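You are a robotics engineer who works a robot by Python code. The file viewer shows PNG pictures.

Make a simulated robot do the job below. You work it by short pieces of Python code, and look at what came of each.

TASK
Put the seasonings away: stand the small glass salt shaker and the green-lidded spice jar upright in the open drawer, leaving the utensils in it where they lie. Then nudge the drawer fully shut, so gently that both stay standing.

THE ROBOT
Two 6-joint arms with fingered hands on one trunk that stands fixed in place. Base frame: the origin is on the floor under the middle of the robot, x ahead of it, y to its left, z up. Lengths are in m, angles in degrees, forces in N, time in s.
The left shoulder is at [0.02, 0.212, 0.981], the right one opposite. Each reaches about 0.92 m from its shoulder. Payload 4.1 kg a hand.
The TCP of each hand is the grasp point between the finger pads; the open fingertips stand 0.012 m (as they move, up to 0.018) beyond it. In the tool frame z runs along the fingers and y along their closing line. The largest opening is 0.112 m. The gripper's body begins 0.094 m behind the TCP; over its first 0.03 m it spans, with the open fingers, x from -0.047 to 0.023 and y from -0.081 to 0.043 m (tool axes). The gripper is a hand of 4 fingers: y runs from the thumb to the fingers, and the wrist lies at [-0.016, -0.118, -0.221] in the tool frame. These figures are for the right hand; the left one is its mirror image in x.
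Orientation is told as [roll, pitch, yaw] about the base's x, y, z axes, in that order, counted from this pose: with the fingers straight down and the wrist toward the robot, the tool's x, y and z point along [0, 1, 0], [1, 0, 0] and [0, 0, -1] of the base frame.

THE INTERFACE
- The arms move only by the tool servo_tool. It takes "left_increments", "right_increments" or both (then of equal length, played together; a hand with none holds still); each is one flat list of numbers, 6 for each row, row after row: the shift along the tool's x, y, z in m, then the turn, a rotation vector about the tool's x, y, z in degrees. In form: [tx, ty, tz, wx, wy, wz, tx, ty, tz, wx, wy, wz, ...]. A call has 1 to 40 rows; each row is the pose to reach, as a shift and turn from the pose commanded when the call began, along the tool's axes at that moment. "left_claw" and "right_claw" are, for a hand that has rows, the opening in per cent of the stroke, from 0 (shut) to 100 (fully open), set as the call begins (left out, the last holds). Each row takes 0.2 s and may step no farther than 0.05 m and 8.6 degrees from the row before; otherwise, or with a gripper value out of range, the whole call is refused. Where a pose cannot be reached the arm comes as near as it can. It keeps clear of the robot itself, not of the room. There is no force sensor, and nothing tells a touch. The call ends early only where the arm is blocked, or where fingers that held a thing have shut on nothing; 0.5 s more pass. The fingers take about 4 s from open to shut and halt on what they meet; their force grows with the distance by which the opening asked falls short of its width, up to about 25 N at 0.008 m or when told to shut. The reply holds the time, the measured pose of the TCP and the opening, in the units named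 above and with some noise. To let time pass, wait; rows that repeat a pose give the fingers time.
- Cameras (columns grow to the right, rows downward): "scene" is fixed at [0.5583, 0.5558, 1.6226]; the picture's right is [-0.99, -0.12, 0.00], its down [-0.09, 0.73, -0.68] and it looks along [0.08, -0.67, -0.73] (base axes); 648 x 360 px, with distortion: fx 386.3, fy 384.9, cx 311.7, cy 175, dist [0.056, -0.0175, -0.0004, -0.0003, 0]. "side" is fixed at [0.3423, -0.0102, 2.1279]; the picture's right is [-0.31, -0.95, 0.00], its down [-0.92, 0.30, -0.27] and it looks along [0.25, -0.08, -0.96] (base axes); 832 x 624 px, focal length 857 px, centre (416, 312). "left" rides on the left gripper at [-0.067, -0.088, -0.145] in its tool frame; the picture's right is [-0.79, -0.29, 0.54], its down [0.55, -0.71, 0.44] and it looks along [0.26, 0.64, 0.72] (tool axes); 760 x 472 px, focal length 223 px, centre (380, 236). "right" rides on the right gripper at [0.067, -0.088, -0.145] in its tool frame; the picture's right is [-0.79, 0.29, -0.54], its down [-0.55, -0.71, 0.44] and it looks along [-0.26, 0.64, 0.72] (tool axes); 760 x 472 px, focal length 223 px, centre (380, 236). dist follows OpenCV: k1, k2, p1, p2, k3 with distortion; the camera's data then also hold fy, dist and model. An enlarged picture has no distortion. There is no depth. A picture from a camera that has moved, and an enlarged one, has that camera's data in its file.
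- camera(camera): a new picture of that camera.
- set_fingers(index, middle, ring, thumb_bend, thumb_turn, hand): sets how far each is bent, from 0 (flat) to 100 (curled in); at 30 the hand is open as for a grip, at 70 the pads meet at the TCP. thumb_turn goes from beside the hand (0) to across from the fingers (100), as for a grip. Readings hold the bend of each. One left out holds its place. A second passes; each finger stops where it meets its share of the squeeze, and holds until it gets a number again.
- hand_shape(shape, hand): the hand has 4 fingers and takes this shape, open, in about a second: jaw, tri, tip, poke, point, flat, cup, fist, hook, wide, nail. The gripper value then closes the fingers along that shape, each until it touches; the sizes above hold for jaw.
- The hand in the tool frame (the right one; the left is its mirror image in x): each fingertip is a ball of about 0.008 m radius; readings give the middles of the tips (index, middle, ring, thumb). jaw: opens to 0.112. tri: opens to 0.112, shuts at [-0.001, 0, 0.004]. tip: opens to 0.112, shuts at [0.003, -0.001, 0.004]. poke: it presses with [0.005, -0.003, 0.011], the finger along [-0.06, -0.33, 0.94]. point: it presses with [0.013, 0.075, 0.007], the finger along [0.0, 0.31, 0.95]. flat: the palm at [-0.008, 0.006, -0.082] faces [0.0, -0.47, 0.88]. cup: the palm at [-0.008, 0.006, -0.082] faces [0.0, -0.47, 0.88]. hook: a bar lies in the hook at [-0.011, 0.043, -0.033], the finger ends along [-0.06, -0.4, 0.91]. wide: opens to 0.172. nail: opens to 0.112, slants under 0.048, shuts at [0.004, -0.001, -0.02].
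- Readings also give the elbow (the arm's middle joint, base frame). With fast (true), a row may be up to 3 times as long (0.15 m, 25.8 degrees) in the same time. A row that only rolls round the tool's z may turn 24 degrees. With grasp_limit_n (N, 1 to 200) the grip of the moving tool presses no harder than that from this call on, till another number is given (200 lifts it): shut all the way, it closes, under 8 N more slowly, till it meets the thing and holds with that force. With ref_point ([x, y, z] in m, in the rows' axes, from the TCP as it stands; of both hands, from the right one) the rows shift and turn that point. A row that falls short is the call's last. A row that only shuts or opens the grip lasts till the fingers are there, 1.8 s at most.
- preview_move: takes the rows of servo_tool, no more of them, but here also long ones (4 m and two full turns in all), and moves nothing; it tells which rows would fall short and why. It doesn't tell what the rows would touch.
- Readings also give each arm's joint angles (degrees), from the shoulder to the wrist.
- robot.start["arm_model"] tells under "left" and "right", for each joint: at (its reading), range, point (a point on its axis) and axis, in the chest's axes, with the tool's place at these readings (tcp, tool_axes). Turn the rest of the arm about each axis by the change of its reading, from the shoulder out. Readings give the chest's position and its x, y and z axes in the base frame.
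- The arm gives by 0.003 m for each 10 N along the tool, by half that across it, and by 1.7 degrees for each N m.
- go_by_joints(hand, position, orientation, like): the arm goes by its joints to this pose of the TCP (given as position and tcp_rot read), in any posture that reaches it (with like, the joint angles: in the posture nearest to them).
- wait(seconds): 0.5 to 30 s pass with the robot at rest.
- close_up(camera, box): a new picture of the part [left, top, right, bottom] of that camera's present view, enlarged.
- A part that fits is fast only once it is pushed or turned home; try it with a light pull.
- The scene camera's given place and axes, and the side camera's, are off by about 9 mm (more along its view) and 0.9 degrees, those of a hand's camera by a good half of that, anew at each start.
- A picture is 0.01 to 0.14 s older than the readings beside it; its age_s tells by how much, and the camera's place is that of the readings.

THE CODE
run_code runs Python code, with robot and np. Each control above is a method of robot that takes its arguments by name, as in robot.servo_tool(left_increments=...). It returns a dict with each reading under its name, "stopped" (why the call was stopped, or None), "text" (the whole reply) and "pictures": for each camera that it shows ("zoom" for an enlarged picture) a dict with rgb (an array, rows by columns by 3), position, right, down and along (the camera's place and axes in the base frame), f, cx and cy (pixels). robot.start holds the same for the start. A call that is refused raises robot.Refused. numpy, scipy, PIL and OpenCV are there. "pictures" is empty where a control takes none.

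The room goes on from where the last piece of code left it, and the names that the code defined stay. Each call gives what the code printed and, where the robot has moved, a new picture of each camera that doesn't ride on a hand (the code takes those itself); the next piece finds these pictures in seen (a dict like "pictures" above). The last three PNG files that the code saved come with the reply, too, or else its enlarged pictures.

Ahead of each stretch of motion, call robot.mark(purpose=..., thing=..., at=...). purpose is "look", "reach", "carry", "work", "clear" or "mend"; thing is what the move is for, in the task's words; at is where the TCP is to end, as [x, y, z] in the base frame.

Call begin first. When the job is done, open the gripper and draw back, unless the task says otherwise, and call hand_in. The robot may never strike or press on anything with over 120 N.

Request:
begin()

```text
The code runs in /workdir/runs/start0.
clock: 0.0
left_position: [0.4403, 0.1425, 1.1134]
left_tcp_rot: [0.0, 0.1, 0.0]
left_gripper_width: 0.1114
left_shape: jaw
left_bend: [30.0, 30.0, 30.0, 30.0, 97.0]
left_fingertips: [[-0.0117, 0.063, 0.0045], [0.0113, 0.0642, 0.0046], [0.034, 0.0645, 0.0001], [-0.0003, -0.0635, 0.0021]]
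left_joint angles: [-36.2, 3.2, 0.0, 114.1, -48.0, 50.8, 57.1]
left_elbow: [0.0686, 0.3058, 1.3388]
right_position: [0.4598, -0.2455, 1.1553]
right_tcp_rot: [0.0, 0.0, -0.1]
right_gripper_width: 0.1116
right_shape: jaw
right_bend: [30.0, 30.0, 30.0, 30.0, 97.0]
right_fingertips: [[0.0123, 0.0627, 0.0039], [-0.0112, 0.0637, 0.005], [-0.0347, 0.0638, -0.0002], [-0.0006, -0.0639, 0.002]]
right_joint angles: [-23.8, 0.7, 0.0, 100.8, -37.3, 54.5, 32.7]
right_elbow: [0.0606, -0.3245, 1.3347]
chest position: [0.0006, -0.0009, 0.9806]
chest axes: [[1.0, 0.0, 0.0], [0.0, 1.0, 0.0], [0.0, 0.0, 1.0]]
at 0 s; pictures: scene, side
```

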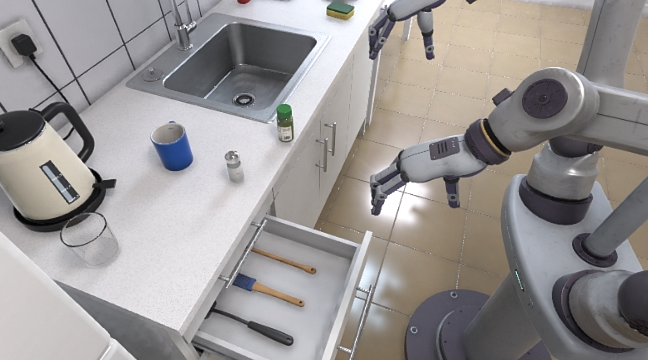

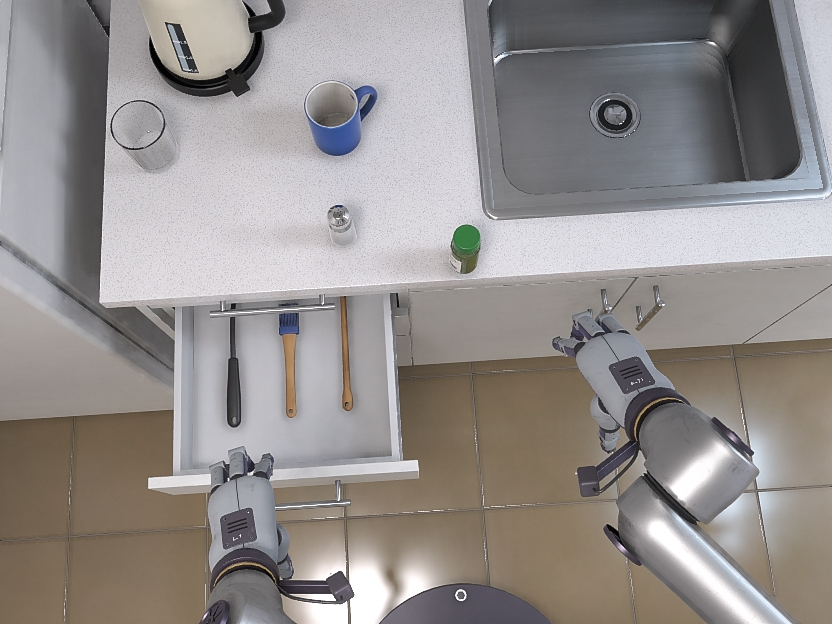

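```python
from PIL import Image
import json
print(robot.start.keys())
for k,p in robot.start['pictures'].items():
    print(k,{a:(b if a!='rgb' else b.shape) for a,b in p.items()})
print(json.dumps(robot.start['arm_model'],default=str))
def save(p,name,scale=1):
    im=Image.fromarray(p['rgb'].astype(np.uint8))
    if scale!=1: im=im.resize((int(im.width*scale),int(im.height*scale)),Image.LANCZOS)
    im.save(name)
L0=robot.camera(camera='left')['pictures']['left']
R0=robot.camera(camera='right')['pictures']['right']
save(L0,'L0.png',1.5);save(R0,'R0.png',1.5)
save(robot.start['pictures']['scene'],'sc.png',2.5)
```

```text
dict_keys(['stopped', 'text', 'clock', 'left_position', 'left_tcp_rot', 'left_gripper_width', 'left_shape', 'left_bend', 'left_fingertips', 'left_joint angles', 'left_elbow', 'right_position', 'right_tcp_rot', 'right_gripper_width', 'right_shape', 'right_bend', 'right_fingertips', 'right_joint angles', 'right_elbow', 'chest position', 'chest axes', 'pictures', 'arm_model'])
scene {'position': array([0.5583, 0.5558, 1.6226]), 'right': array([-0.9922, -0.1248,  0.    ]), 'down': array([-0.0916,  0.7284, -0.679 ]), 'along': array([ 0.0847, -0.6737, -0.7341]), 'f': 386.3, 'cx': 311.7, 'cy': 175.0, 'fy': 384.9, 'dist': array([ 0.056 , -0.0175, -0.0004, -0.0003,  0.    ]), 'model': 'radial', 'age_s': 0.033, 'rgb': (360, 648, 3)}
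right {'position': array([ 0.3707, -0.1799,  1.2988]), 'right': array([ 0.2853, -0.7936,  0.5375]), 'down': array([-0.7111, -0.5512, -0.4365]), 'along': array([ 0.6427, -0.2576, -0.7215]), 'f': 223.1, 'cx': 380.0, 'cy': 236.0, 'age_s': 0.048, 'rgb': (472, 760, 3)}
left {'position': array([0.3558, 0.0761, 1.2575]), 'right': array([-0.2869, -0.7914, -0.5399]), 'down': array([-0.7116,  0.5533, -0.433 ]), 'along': array([ 0.6413,  0.26  , -0.7219]), 'f': 223.1, 'cx': 380.0, 'cy': 236.0, 'age_s': 0.024, 'rgb': (472, 760, 3)}
side {'position': array([ 0.3423, -0.0102,  2.1279]), 'right': array([-0.3091, -0.951 ,  0.    ]), 'down': array([-0.9167,  0.298 , -0.266 ]), 'along': array([ 0.253 , -0.0822, -0.964 ]), 'f': 857.2, 'cx': 416.0, 'cy': 312.0, 'age_s': 0.049, 'rgb': (624, 832, 3)}
{"left": {"at": [-36.23, 3.25, 0.0, 114.06, -48.04, 50.82, 57.05], "range": [[-129.0, 129.0], [-84.0, 118.0], [0.0, 0.0], [2.0, 147.0], [-164.0, 164.0], [-115.0, 115.0], [-172.0, 172.0]], "point": [[0.02, 0.1566, -0.1514], [0.02, 0.2119, 0.0], [0.0251, 0.2466, 0.106], [0.0663, 0.3068, 0.3588], [0.1441, 0.2502, 0.37], [0.3229, 0.1599, 0.3537], [0.365, 0.1599, 0.2977]], "axis": [[0.0, 0.3429, 0.9394], [0.5911, 0.7577, -0.2766], [0.0, 0.0, 0.0], [0.5911, 0.7577, -0.2766], [-0.7168, 0.6506, 0.2508], [0.6703, 0.5438, 0.5049], [-0.6018, 0.0002, 0.7987]], "slides": [false, false, false, false, false, false, false], "tcp": [0.4411, 0.1434, 0.1323], "tool_axes": [[0.0002, 1.0, -0.0001], [1.0, -0.0002, -0.0001], [-0.0001, -0.0001, -1.0]]}, "right": {"at": [-23.82, 0.69, 0.0, 100.77, -37.3, 54.53, 32.7], "range": [[-129.0, 129.0], [-84.0, 118.0], [0.0, 0.0], [2.0, 147.0], [-164.0, 164.0], [-115.0, 115.0], [-172.0, 172.0]], "point": [[0.02, -0.1566, -0.1514], [0.02, -0.2119, 0.0], [0.0212, -0.2497, 0.1051],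 [0.0573, -0.3239, 0.3549], [0.1445, -0.2939, 0.3847], [0.3427, -0.2625, 0.3954], [0.3848, -0.2625, 0.3395]], "axis": [[0.0, 0.3429, -0.9394], [-0.4038, 0.8594, 0.3137], [0.0, 0.0, 0.0], [-0.4038, 0.8594, 0.3137], [0.8966, 0.4399, -0.0509], [-0.4314, 0.8416, -0.3251], [0.6018, 0.0, -0.7986]], "slides": [false, false, false, false, false, false, false], "tcp": [0.4609, -0.246, 0.174], "tool_axes": [[0.0, 1.0, 0.0], [1.0, 0.0, 0.0], [0.0, 0.0, -1.0]]}}
at 0 s; pictures: L0.png, R0.png, sc.png
```

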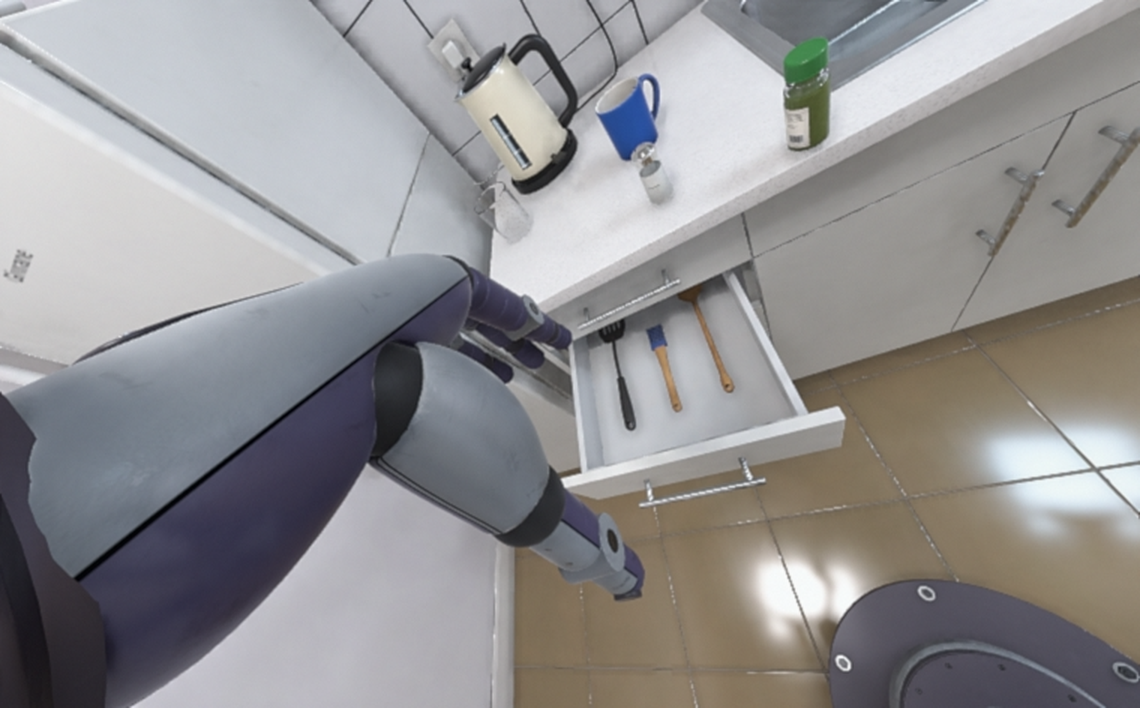

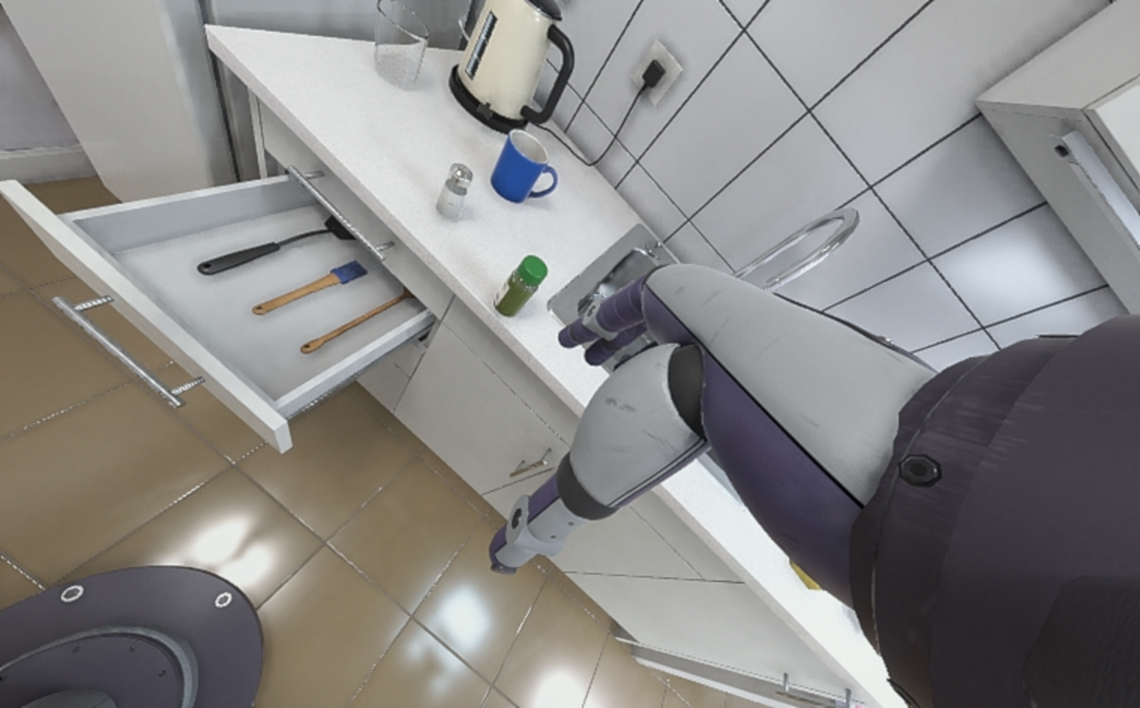

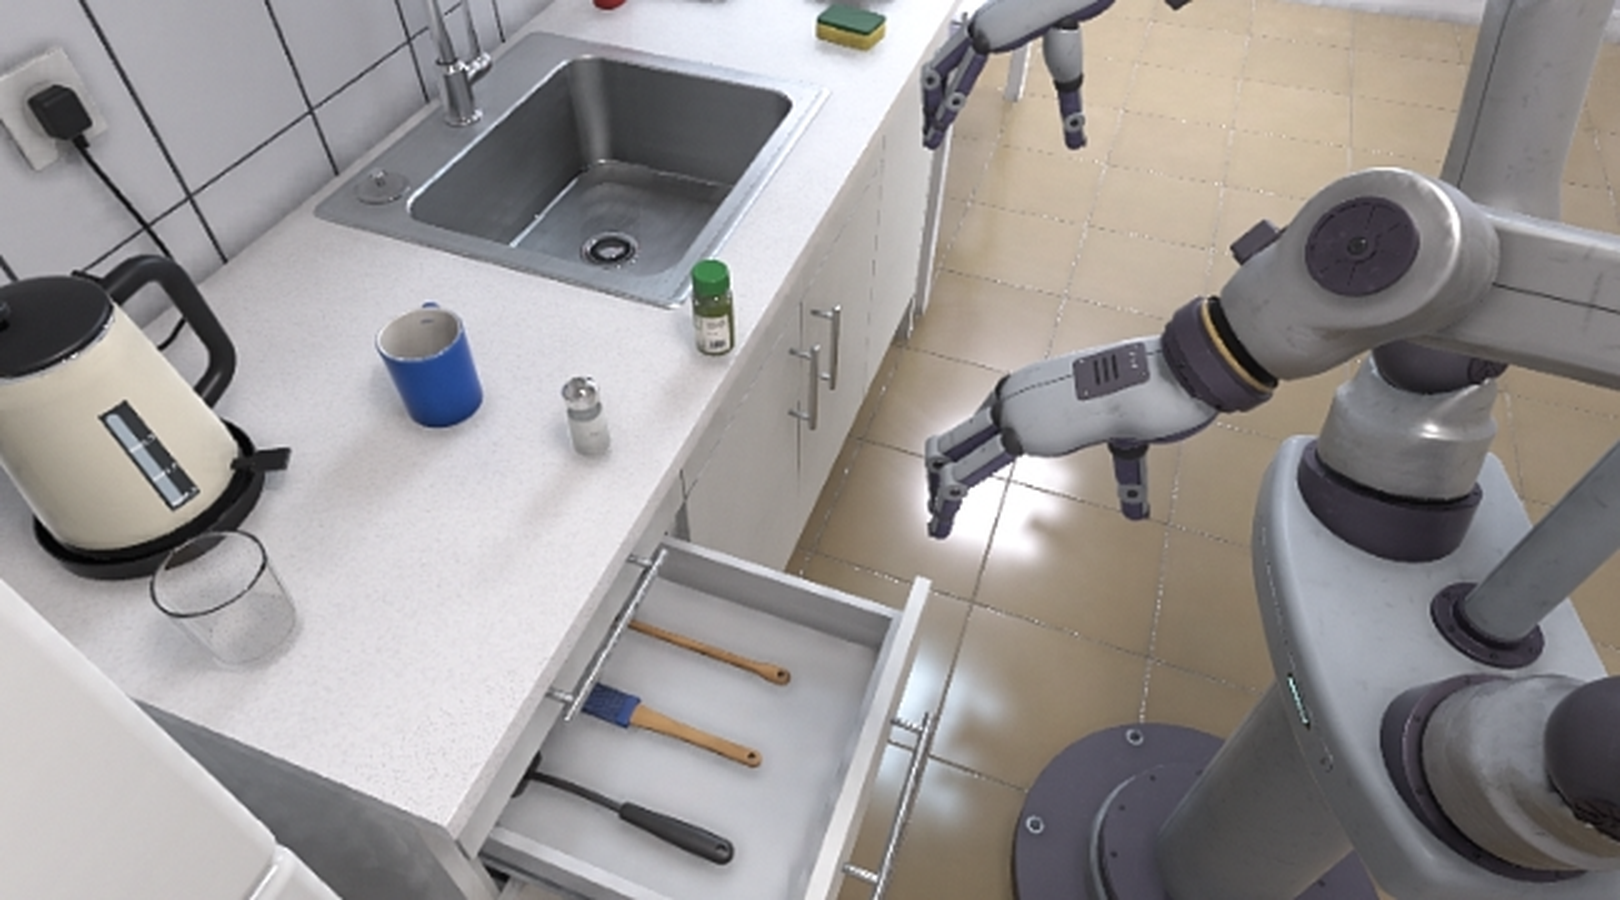

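```python
Z={}
def zoom(cam,box,name):
    p=robot.close_up(camera=cam,box=box)['pictures']['zoom']
    Z[name]=p; save(p,name+'.png')
    print(name,{a:(b if a!='rgb' else b.shape) for a,b in p.items()})
    return p
zoom('side',[300,170,520,335],'s_obj')
zoom('side',[130,270,450,540],'s_drw')
zoom('scene',[200,90,320,200],'c_obj')
```

```text
s_obj {'position': array([ 0.3423, -0.0102,  2.1279]), 'right': array([-0.3091, -0.951 ,  0.    ]), 'down': array([-0.9167,  0.298 , -0.266 ]), 'along': array([ 0.253 , -0.0822, -0.964 ]), 'f': 3241.8, 'cx': 438.7, 'cy': 537.0, 'age_s': 0.049, 'rgb': (624, 832, 3)}
s_drw {'position': array([ 0.3423, -0.0102,  2.1279]), 'right': array([-0.3091, -0.951 ,  0.    ]), 'down': array([-0.9167,  0.298 , -0.266 ]), 'along': array([ 0.253 , -0.0822, -0.964 ]), 'f': 1981.1, 'cx': 707.2, 'cy': 97.1, 'age_s': 0.049, 'rgb': (624, 832, 3)}
c_obj {'position': array([0.5583, 0.5558, 1.6226]), 'right': array([-0.9922, -0.1248,  0.    ]), 'down': array([-0.0916,  0.7284, -0.679 ]), 'along': array([ 0.0847, -0.6737, -0.7341]), 'f': 1260.0, 'cx': 491.7, 'cy': 277.4, 'age_s': 0.033, 'rgb': (359, 648, 3)}
at 0 s; pictures: s_obj.png, s_drw.png, c_obj.png
```

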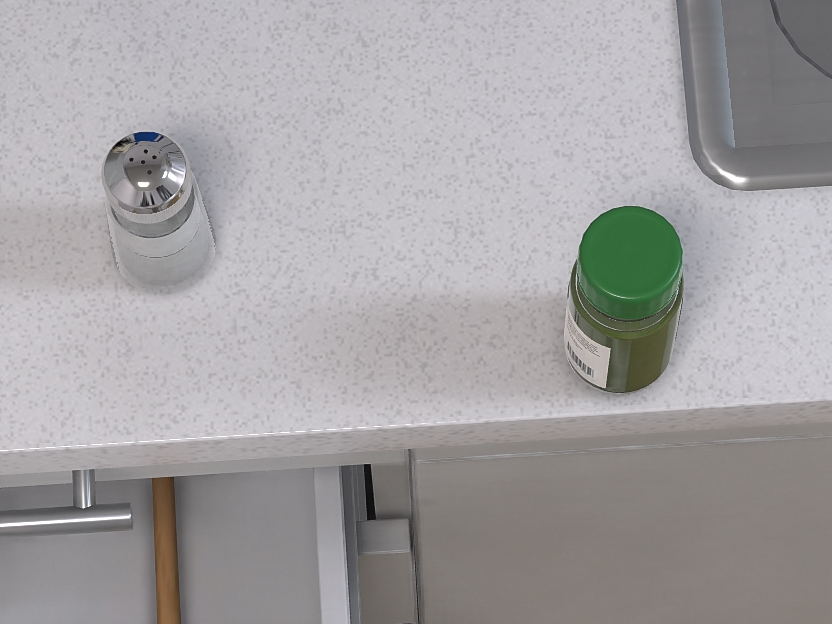

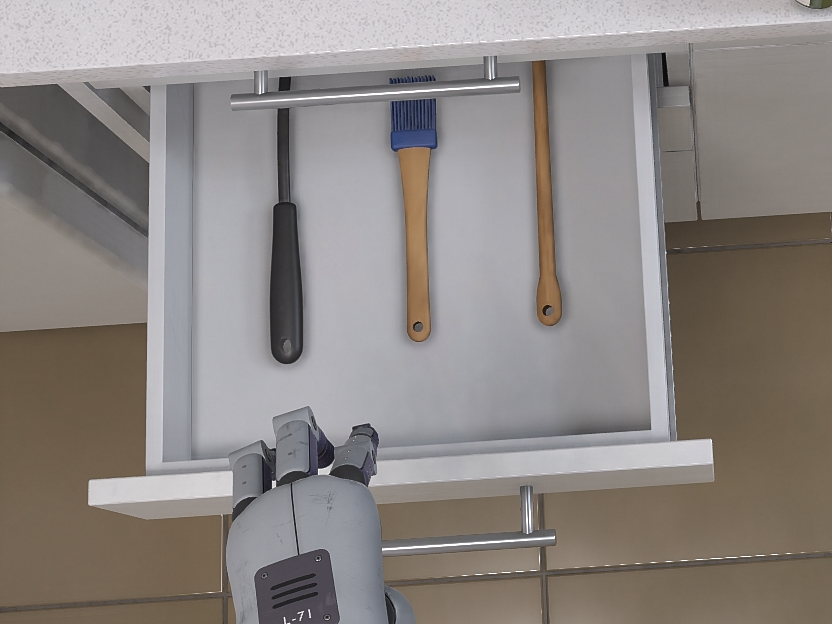

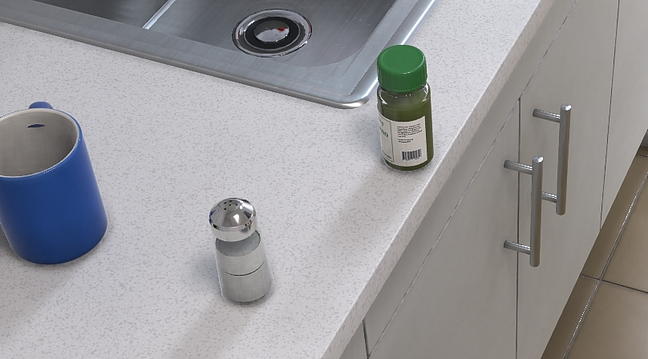

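```python
zoom('scene',[160,200,400,360],'c_drw'); save(Z['c_drw'],'c_drw.png',2)
zoom('left',[350,160,590,350],'l_drw'); save(Z['l_drw'],'l_drw.png',2)
zoom('right',[0,90,310,310],'r_drw'); save(Z['r_drw'],'r_drw.png',2)
```

```text
c_drw {'position': array([0.5583, 0.5558, 1.6226]), 'right': array([-0.9922, -0.1248,  0.    ]), 'down': array([-0.0916,  0.7284, -0.679 ]), 'along': array([ 0.0847, -0.6737, -0.7341]), 'f': 874.9, 'cx': 394.5, 'cy': -56.5, 'age_s': 0.033, 'rgb': (359, 648, 3)}
l_drw {'position': array([0.3558, 0.0761, 1.2575]), 'right': array([-0.2869, -0.7914, -0.5399]), 'down': array([-0.7116,  0.5533, -0.433 ]), 'along': array([ 0.6413,  0.26  , -0.7219]), 'f': 554.3, 'cx': 156.4, 'cy': 188.8, 'age_s': 0.024, 'rgb': (472, 760, 3)}
r_drw {'position': array([ 0.3707, -0.1799,  1.2988]), 'right': array([ 0.2853, -0.7936,  0.5375]), 'down': array([-0.7111, -0.5512, -0.4365]), 'along': array([ 0.6427, -0.2576, -0.7215]), 'f': 478.8, 'cx': 815.3, 'cy': 313.2, 'age_s': 0.048, 'rgb': (472, 760, 3)}
at 0 s; pictures: c_drw.png, l_drw.png, r_drw.png
```

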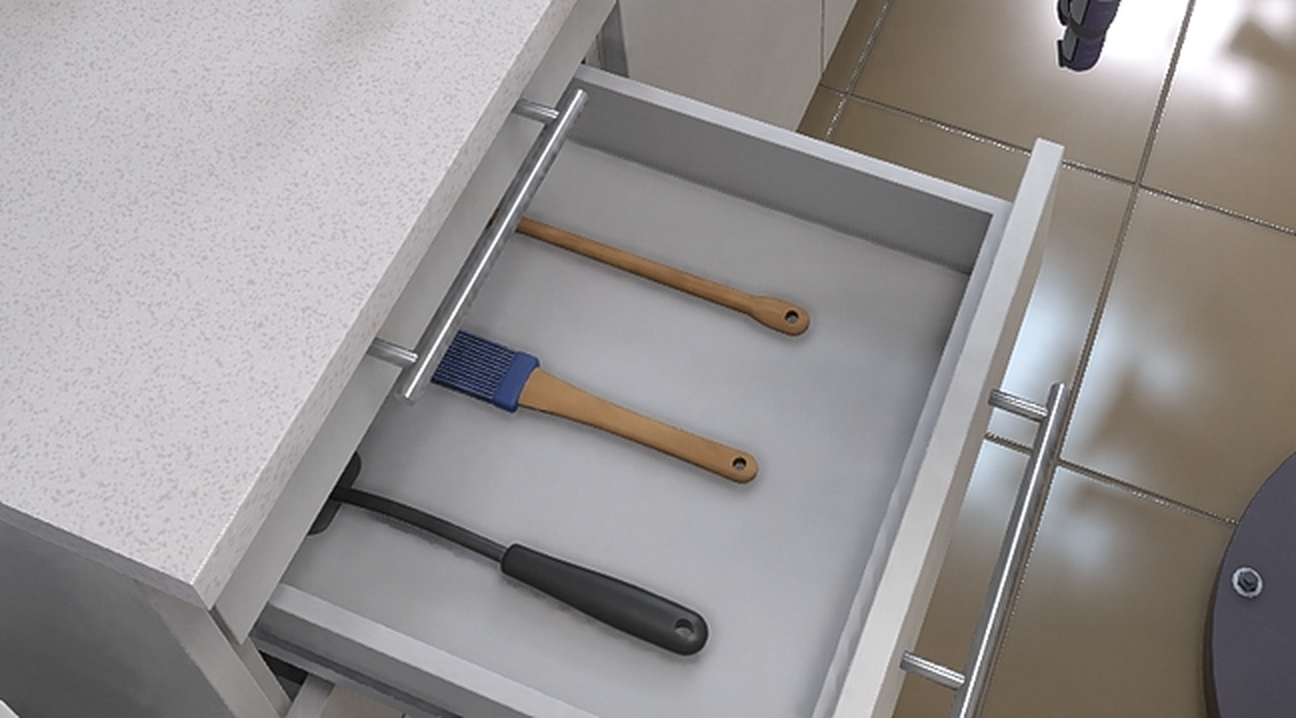

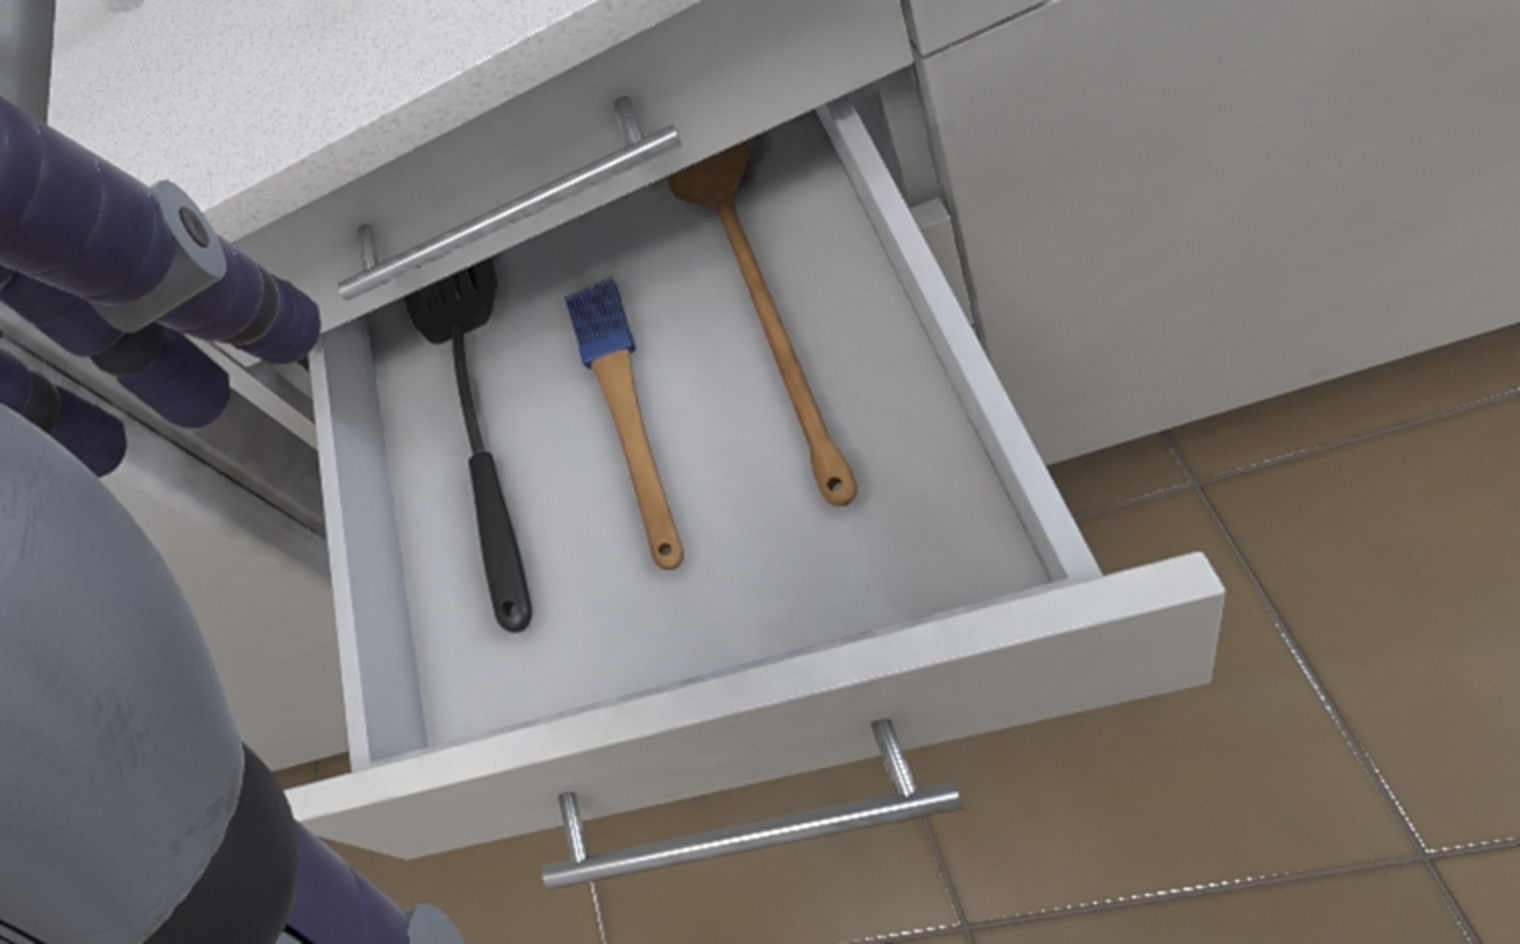

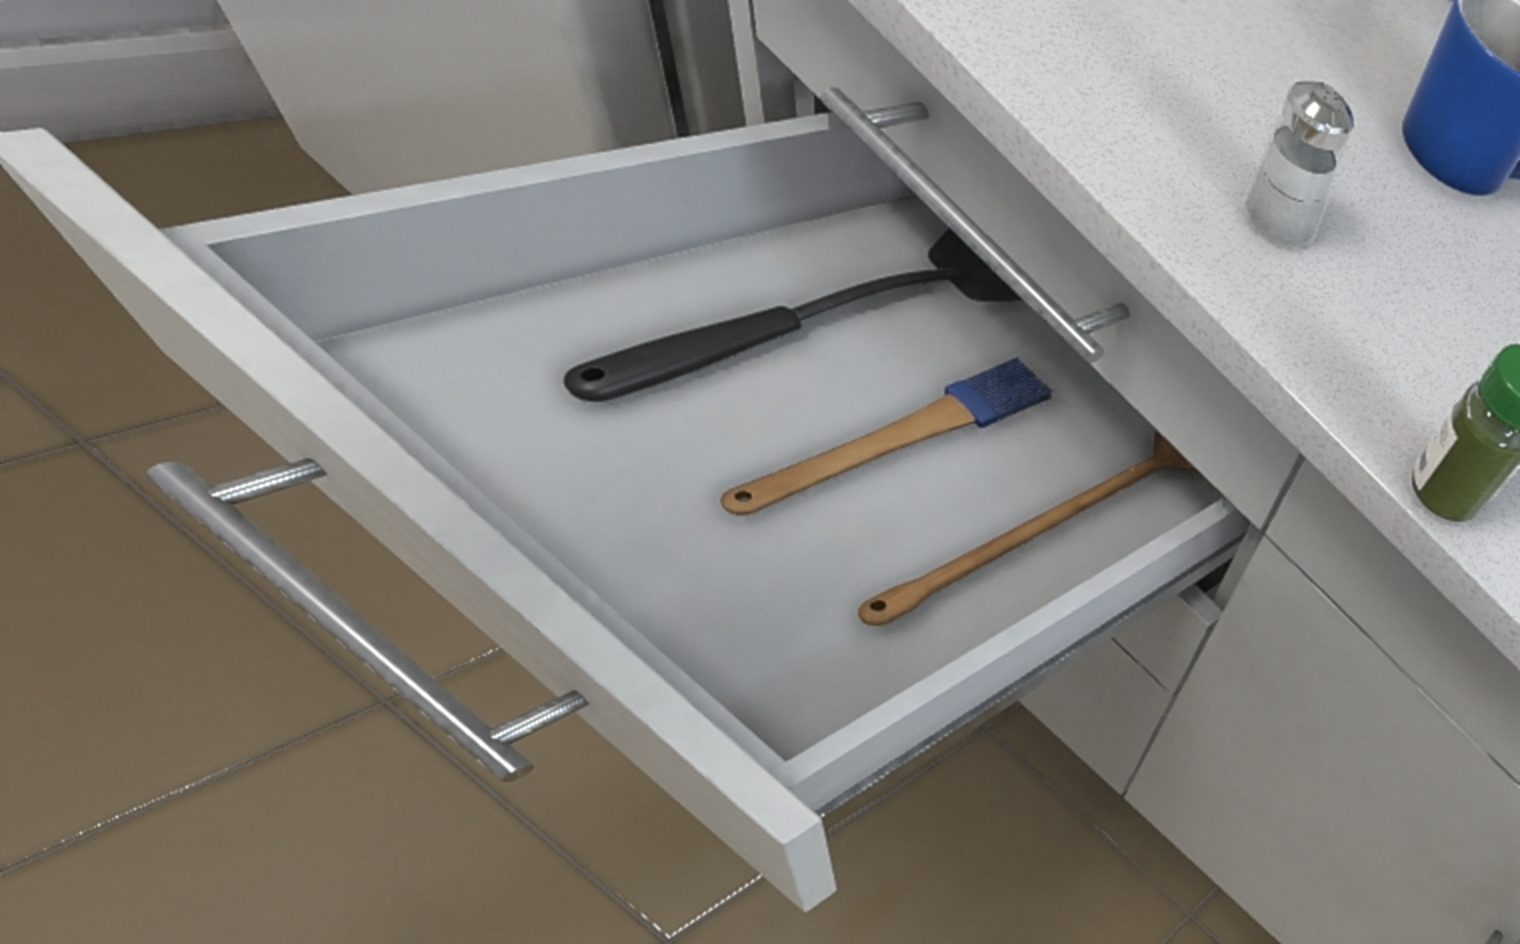

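```python
zoom('left',[390,10,590,150],'l_obj'); save(Z['l_obj'],'l_obj.png',2)
zoom('right',[260,80,420,220],'r_obj'); save(Z['r_obj'],'r_obj.png',2)
save(Z['c_obj'],'c_obj.png',2)
```

```text
l_obj {'position': array([0.3558, 0.0761, 1.2575]), 'right': array([-0.2869, -0.7914, -0.5399]), 'down': array([-0.7116,  0.5533, -0.433 ]), 'along': array([ 0.6413,  0.26  , -0.7219]), 'f': 752.3, 'cx': 9.1, 'cy': 761.9, 'age_s': 0.024, 'rgb': (472, 760, 3)}
r_obj {'position': array([ 0.3707, -0.1799,  1.2988]), 'right': array([ 0.2853, -0.7936,  0.5375]), 'down': array([-0.7111, -0.5512, -0.4365]), 'along': array([ 0.6427, -0.2576, -0.7215]), 'f': 752.3, 'cx': 514.9, 'cy': 525.9, 'age_s': 0.048, 'rgb': (472, 760, 3)}
at 0 s; pictures: l_obj.png, r_obj.png, c_obj.png
```

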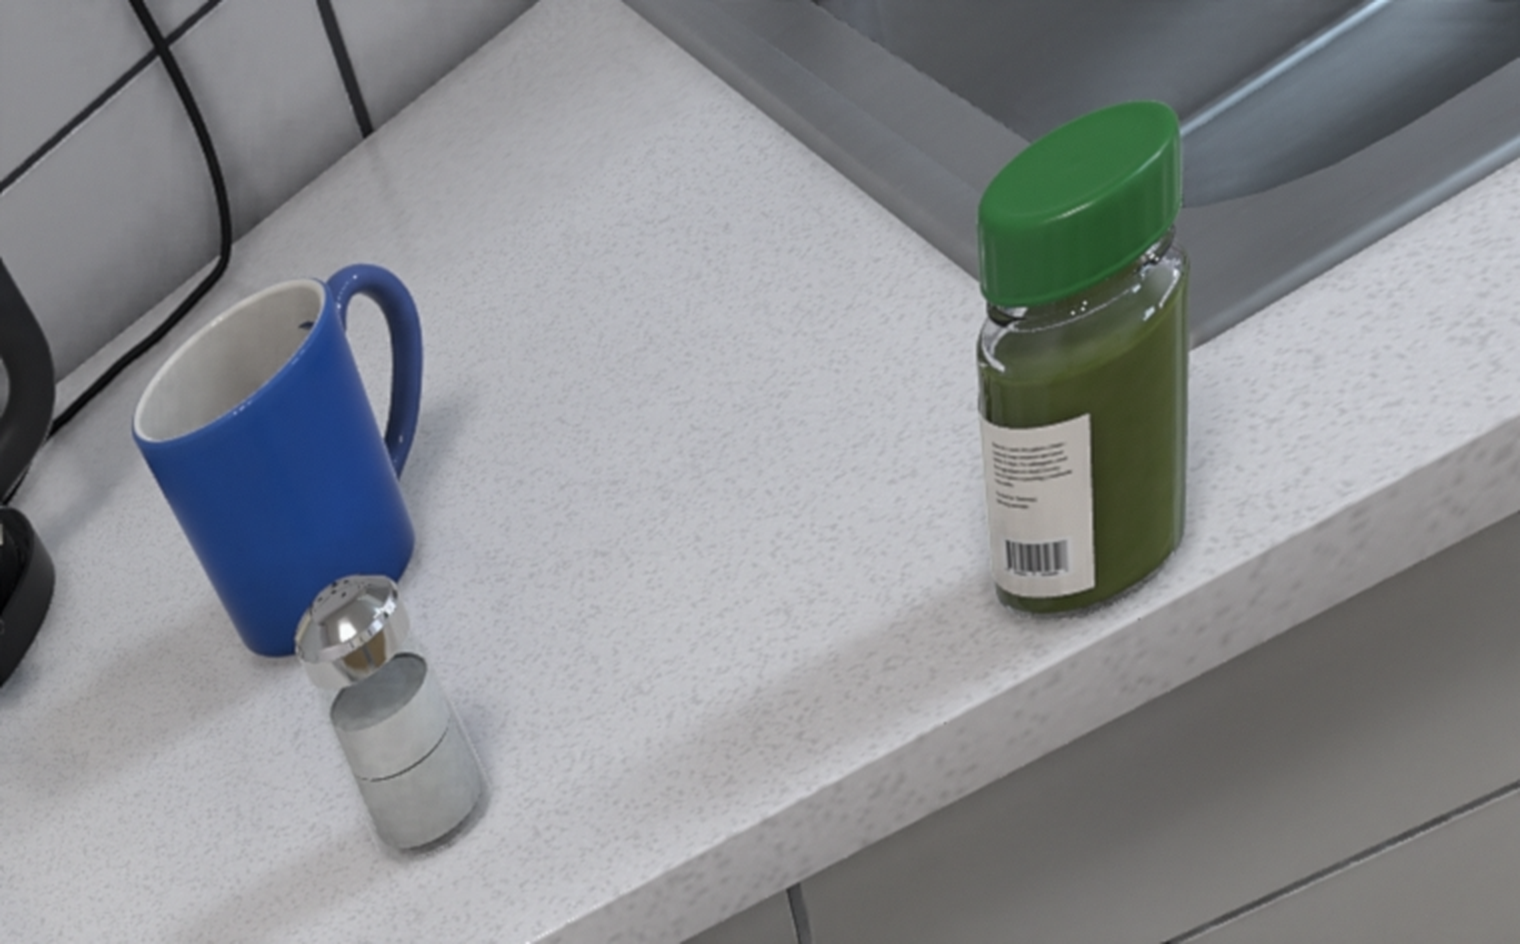

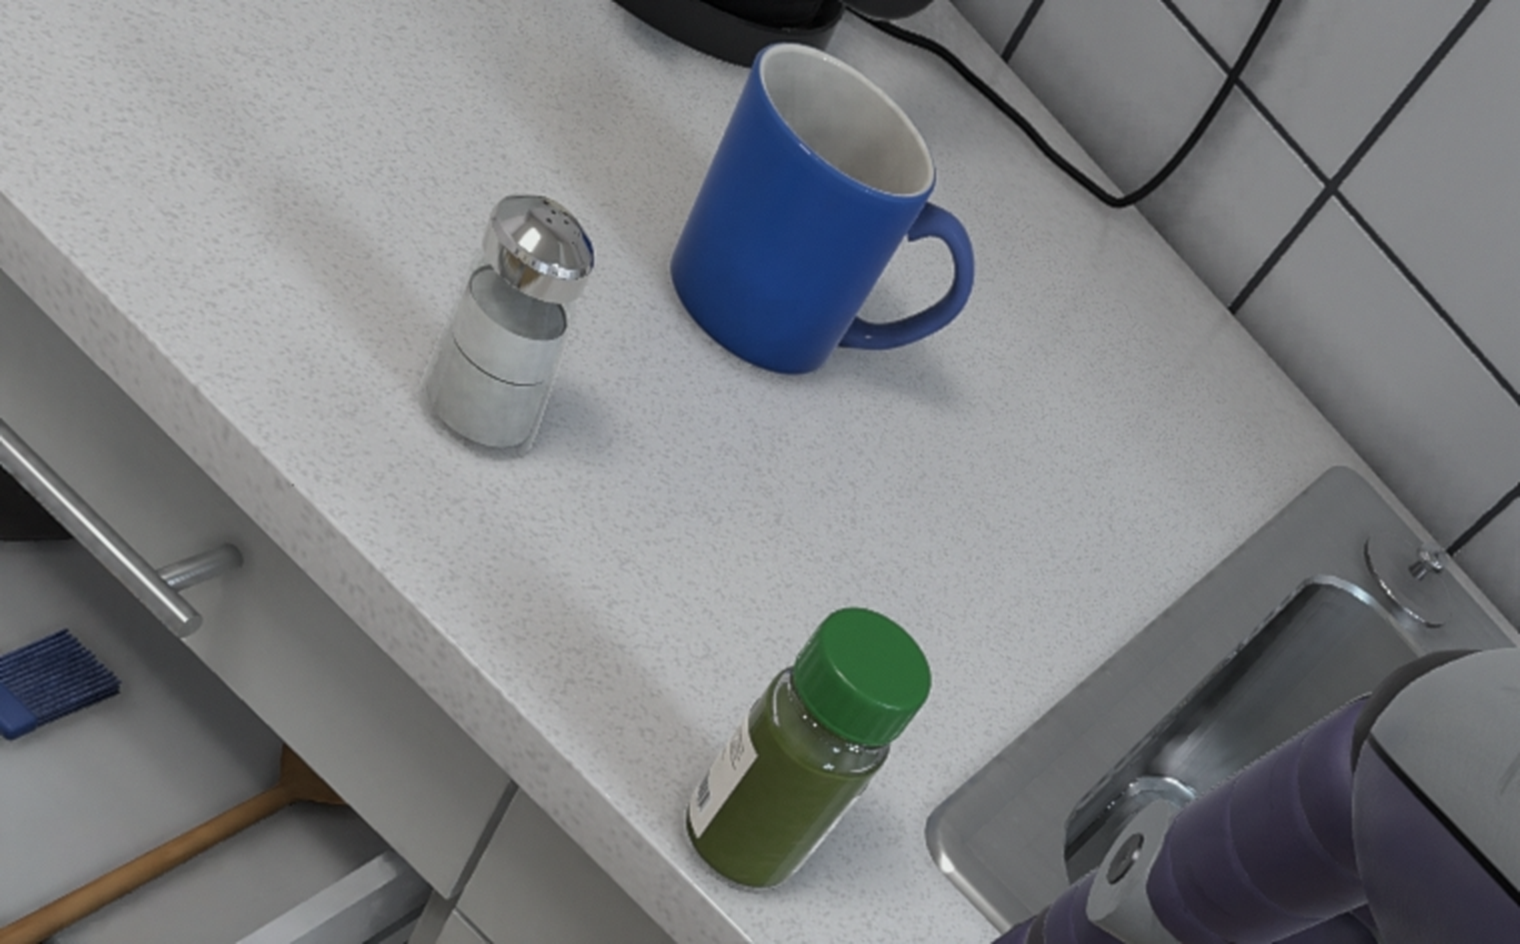

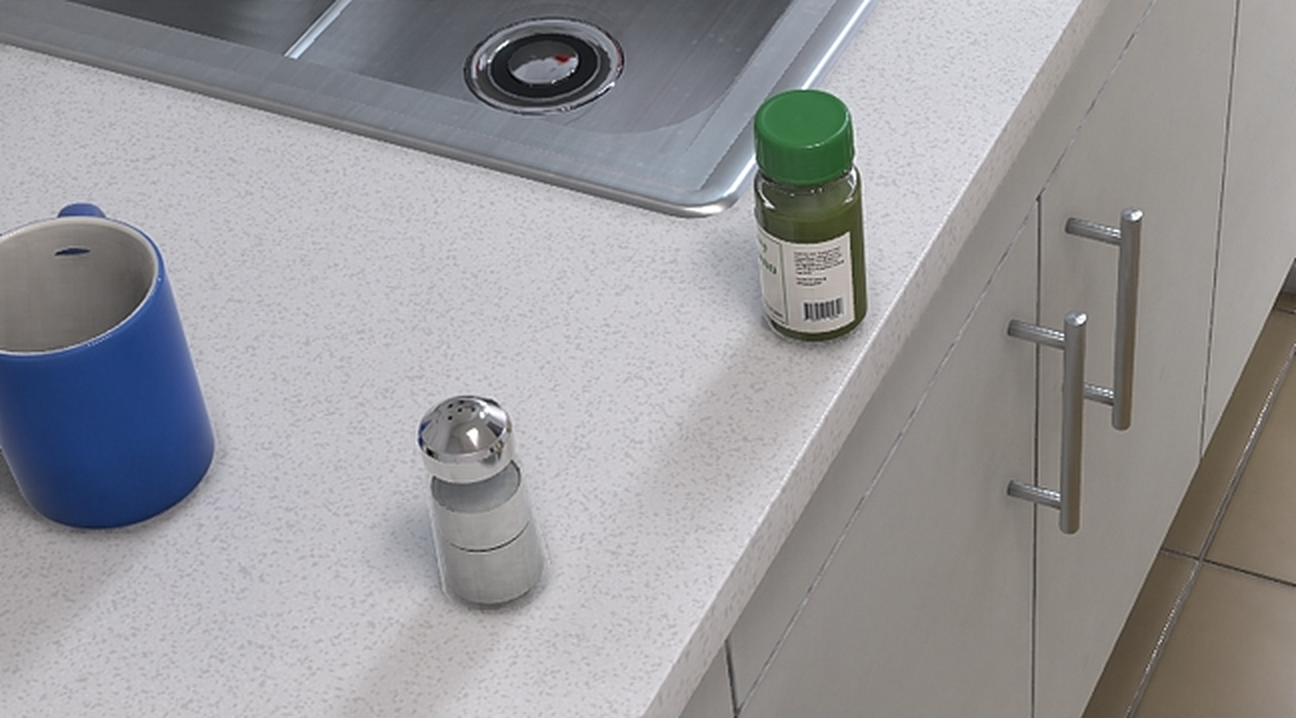

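```python
from scipy.spatial.transform import Rotation as Rot
from scipy.optimize import least_squares
np.set_printoptions(precision=4,suppress=True,linewidth=160)
SC={'s_obj':1,'s_drw':1,'c_obj':2,'c_drw':2,'l_obj':2,'l_drw':2,'r_obj':2,'r_drw':2}
obs={
'salt_top':{'s_obj':(143.5,157),'c_obj':(461,410),'l_obj':(337,592),'r_obj':(556,214)},
'jar_top':{'s_obj':(631,252),'c_obj':(803,118),'l_obj':(1080,163),'r_obj':(875,660)},
'h_spoon':{'s_drw':(548,311),'c_drw':(792,317),'l_drw':(835,485),'r_drw':(878,605)},
'h_brush':{'s_drw':(418,327),'c_drw':(739,463),'l_drw':(665,549),'r_drw':(743,496)},
'h_spat':{'s_drw':(286,346),'c_drw':(684,628),'l_drw':(511,608),'r_drw':(592,375)},
'f_TRo':{'s_drw':(713,463),'c_drw':(1063,146),'l_drw':(1225,590),'r_drw':(786,841)},
'f_TRi':{'s_drw':(712,439),'c_drw':(1037,138),'l_drw':(1201,551),'r_drw':(820,817)},
'f_BRo':{'s_drw':(714,482),'l_drw':(1211,682),'r_drw':(806,912)},
'f_TLi':{'s_drw':(89,480),'r_drw':(42,128)},
'f_BLo':{'s_drw':(146,519),'l_drw':(407,859),'r_drw':(165,350)},
'hd_R':{'s_drw':(556,537),'c_drw':(1058,385),'l_drw':(960,797),'r_drw':(517,770)},
'hd_L':{'l_drw':(545,877),'r_drw':(162,472)},
'th_R':{'s_drw':(520,85),'c_drw':(580,93),'l_drw':(677,136),'r_drw':(1093,354)},
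'th_L':{'s_drw':(231,102),'c_drw':(405,398),'l_drw':(342,291),'r_drw':(830,93)},
'in_TR':{'s_drw':(651,430),'c_drw':(993,213),'r_drw':(785,761)},
'in_TL':{'s_drw':(163,461),'r_drw':(207,244)},
'top_BR':{'l_drw':(914,63),'r_drw':(1258,528)},
}
def camR(p): return np.array([p['right'],p['down'],p['along']]).T
def proj(p,X,d=np.zeros(6)):
    R=camR(p); Rn=R@Rot.from_rotvec(d[3:]).as_matrix(); C=p['position']+R@d[:3]
    q=(np.atleast_2d(X)-C)@Rn
    return np.squeeze(np.c_[p['f']*q[:,0]/q[:,2]+p['cx'],p['f']*q[:,1]/q[:,2]+p['cy']])
def ray(p,uv,d=np.zeros(6)):
    R=camR(p); Rn=R@Rot.from_rotvec(d[3:]).as_matrix(); C=p['position']+R@d[:3]
    v=Rn@np.array([(uv[0]-p['cx'])/p['f'],(uv[1]-p['cy'])/p['f'],1]); return C,v/np.linalg.norm(v)
def tri(rays):
    A=np.zeros((3,3));b=np.zeros(3)
    for C,v in rays:
        M=np.eye(3)-np.outer(v,v);A+=M;b+=M@C
    X=np.linalg.solve(A,b)
    return X,[np.linalg.norm(np.cross(X-C,v)) for C,v in rays]
cams='sclr'
def BA(obs,known={},extra=None):
    names=list(obs)
    X0=[known[n][0] if n in known else tri([ray(Z[k],np.array(uv)/SC[k]) for k,uv in obs[n].items()])[0] for n in names]
    def res(x):
        D={c:x[6*i:6*i+6] for i,c in enumerate(cams)};X=x[24:].reshape(-1,3);r=[]
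        for c in cams:
            s=1 if c in 'sc' else 0.55
            r+=list(D[c][:3]/(np.array([.005,.005,.008])*s))+list(D[c][3:]/(np.radians(.55)*s))
        for n,P in zip(names,X):
            for k,uv in obs[n].items():
                r+=list((proj(Z[k],P,D[k[0]])-np.array(uv)/SC[k])/1.0)
            if n in known: r+=list((P-known[n][0])/known[n][1])
        if extra: r+=extra(dict(zip(names,X)))
        return np.array(r)
    s=least_squares(res,np.r_[np.zeros(24),np.ravel(X0)],loss='soft_l1',f_scale=2)
    D={c:s.x[6*i:6*i+6] for i,c in enumerate(cams)};X=dict(zip(names,s.x[24:].reshape(-1,3)))
    for c in cams: print(c,D[c][:3]*1000,np.degrees(D[c][3:]))
    cov=np.sqrt(np.diag(np.linalg.inv(s.jac.T@s.jac)))[24:].reshape(-1,3)
    for n,cv in zip(names,cov): print(n,X[n],cv*1000,[round(float(np.linalg.norm(proj(Z[k],X[n],D[k[0]])-np.array(uv)/SC[k])),1) for k,uv in obs[n].items()])
    return D,X
def extra(X):
    return [(X['f_TRi'][2]-X['f_TLi'][2])/.0005,(X['hd_R'][2]-X['hd_L'][2])/.0005,(X['th_R'][2]-X['th_L'][2])/.0005,(X['in_TR'][2]-X['in_TL'][2])/.0005,(X['f_BRo'][2]-X['f_BLo'][2])/.0005]+list((X['f_TRo'][:2]-X['f_BRo'][:2])/.0005)
D,X=BA(obs,extra=extra)
```

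```text
s [ 2.7578  2.1439 12.895 ] [ 0.381  -0.7008 -0.0605]
c [-1.4697  5.9818 -5.4224] [-0.8202 -0.0549 -0.0699]
l [1.3083 1.1179 3.9446] [ 0.2001 -0.0582  0.133 ]
r [ 3.6767 -1.7611 -8.4956] [-0.0505  0.2261 -0.2004]
salt_top [ 0.8212 -0.038   0.9971] [4.9745 2.7222 4.4618] [0.5, 0.9, 0.8, 0.5]
jar_top [ 0.7247 -0.1956  1.0123] [4.4071 2.9844 4.4115] [0.4, 1.1, 0.5, 1.1]
h_spoon [0.624  0.0405 0.6365] [4.4146 2.9357 7.8423] [0.1, 0.5, 0.2, 0.4]
h_brush [0.6428 0.1371 0.6348] [4.5127 3.1893 7.7419] [0.2, 0.2, 0.2, 0.3]
h_spat [0.6585 0.2351 0.6394] [4.6079 3.6305 7.6433] [0.3, 0.4, 0.4, 0.4]
f_TRo [ 0.4696 -0.0413  0.7346] [3.5178 2.7295 6.8231] [0.3, 0.6, 0.7, 1.3]
f_TRi [ 0.4854 -0.0452  0.7342] [3.5181 2.7014 6.7246] [0.8, 0.6, 0.6, 0.6]
f_BRo [ 0.4691 -0.0412  0.5924] [3.6195 2.8153 8.1543] [1.0, 0.4, 0.7]
f_TLi [0.59   0.3716 0.7342] [4.1819 4.4237 6.7279] [0.1, 0.2]
f_BLo [0.5738 0.3767 0.5924] [4.3507 4.6743 8.1495] [0.2, 0.5, 0.7]
hd_R [0.4601 0.0805 0.6659] [3.5626 2.849  7.4138] [0.4, 1.4, 1.4, 0.8]
hd_L [0.5074 0.2723 0.6658] [3.8931 3.9724 7.4301] [1.2, 1.3]
th_R [0.7477 0.0086 0.8083] [4.8047 2.821  5.9339] [0.8, 0.7, 0.7, 0.4]
th_L [0.797  0.2003 0.8083] [5.1541 3.3889 5.932 ] [0.4, 0.5, 0.1, 0.1]
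in_TR [ 0.5074 -0.0074  0.7041] [3.676  2.7389 7.0188] [0.3, 0.2, 0.2]
in_TL [0.5922 0.3272 0.7041] [4.2067 4.1698 7.0199] [0.1, 0.1]
top_BR [ 0.7572 -0.1132  0.7369] [5.5825 3.1896 7.3186] [0.1, 0.1]
at 0 s; pictures: none, as the robot has not moved
```

```python
def onz(p,uv,z,d):
    C,v=ray(p,uv,d); return C+v*(z-C[2])/v[2]
for k,uv in [('s_drw',(543,572)),('s_drw',(225,594)),('l_drw',(965,928)),('l_drw',(1195,484)),('l_drw',(1426,853)),('c_drw',(1138,187)),('c_drw',(847,95)),('r_drw',(390,703)),('r_drw',(668,938)),('r_drw',(84,443))]:
    print(k,uv,onz(Z[k],np.array(uv)/SC[k],0,D[k[0]]))
zoom('scene',[360,150,480,230],'c_lh'); save(Z['c_lh'],'c_lh.png',2)
zoom('scene',[355,0,455,70],'c_rh'); save(Z['c_rh'],'c_rh.png',2)
zoom('side',[530,280,700,500],'s_rh'); save(Z['s_rh'],'s_rh.png',2)
```

```text
s_drw (543, 572) [0.4843 0.1464 0.    ]
s_drw (225, 594) [0.564  0.4675 0.    ]
l_drw (965, 928) [0.4799 0.1469 0.    ]
l_drw (1195, 484) [ 0.7218 -0.2558  0.    ]
l_drw (1426, 853) [ 0.4013 -0.179   0.    ]
c_drw (1138, 187) [ 0.3137 -0.498   0.    ]
c_drw (847, 95) [ 0.6381 -0.5783  0.    ]
r_drw (390, 703) [0.5622 0.4657 0.    ]
r_drw (668, 938) [0.484  0.1491 0.    ]
r_drw (84, 443) [0.6431 0.7907 0.    ]
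c_lh {'position': array([0.5583, 0.5558, 1.6226]), 'right': array([-0.9922, -0.1248,  0.    ]), 'down': array([-0.0916,  0.7284, -0.679 ]), 'along': array([ 0.0847, -0.6737, -0.7341]), 'f': 1730.8, 'cx': -157.8, 'cy': 112.3, 'age_s': 0.033, 'rgb': (359, 648, 3)}
c_rh {'position': array([0.5583, 0.5558, 1.6226]), 'right': array([-0.9922, -0.1248,  0.    ]), 'down': array([-0.0916,  0.7284, -0.679 ]), 'along': array([ 0.0847, -0.6737, -0.7341]), 'f': 1998.9, 'cx': -153.8, 'cy': 898.4, 'age_s': 0.033, 'rgb': (359, 648, 3)}
s_rh {'position': array([ 0.3423, -0.0102,  2.1279]), 'right': array([-0.3091, -0.951 ,  0.    ]), 'down': array([-0.9167,  0.298 , -0.266 ]), 'along': array([ 0.253 , -0.0822, -0.964 ]), 'f': 2431.4, 'cx': -148.4, 'cy': 90.8, 'age_s': 0.049, 'rgb': (624, 832, 3)}
at 0 s; pictures: c_lh.png, c_rh.png, s_rh.png
```

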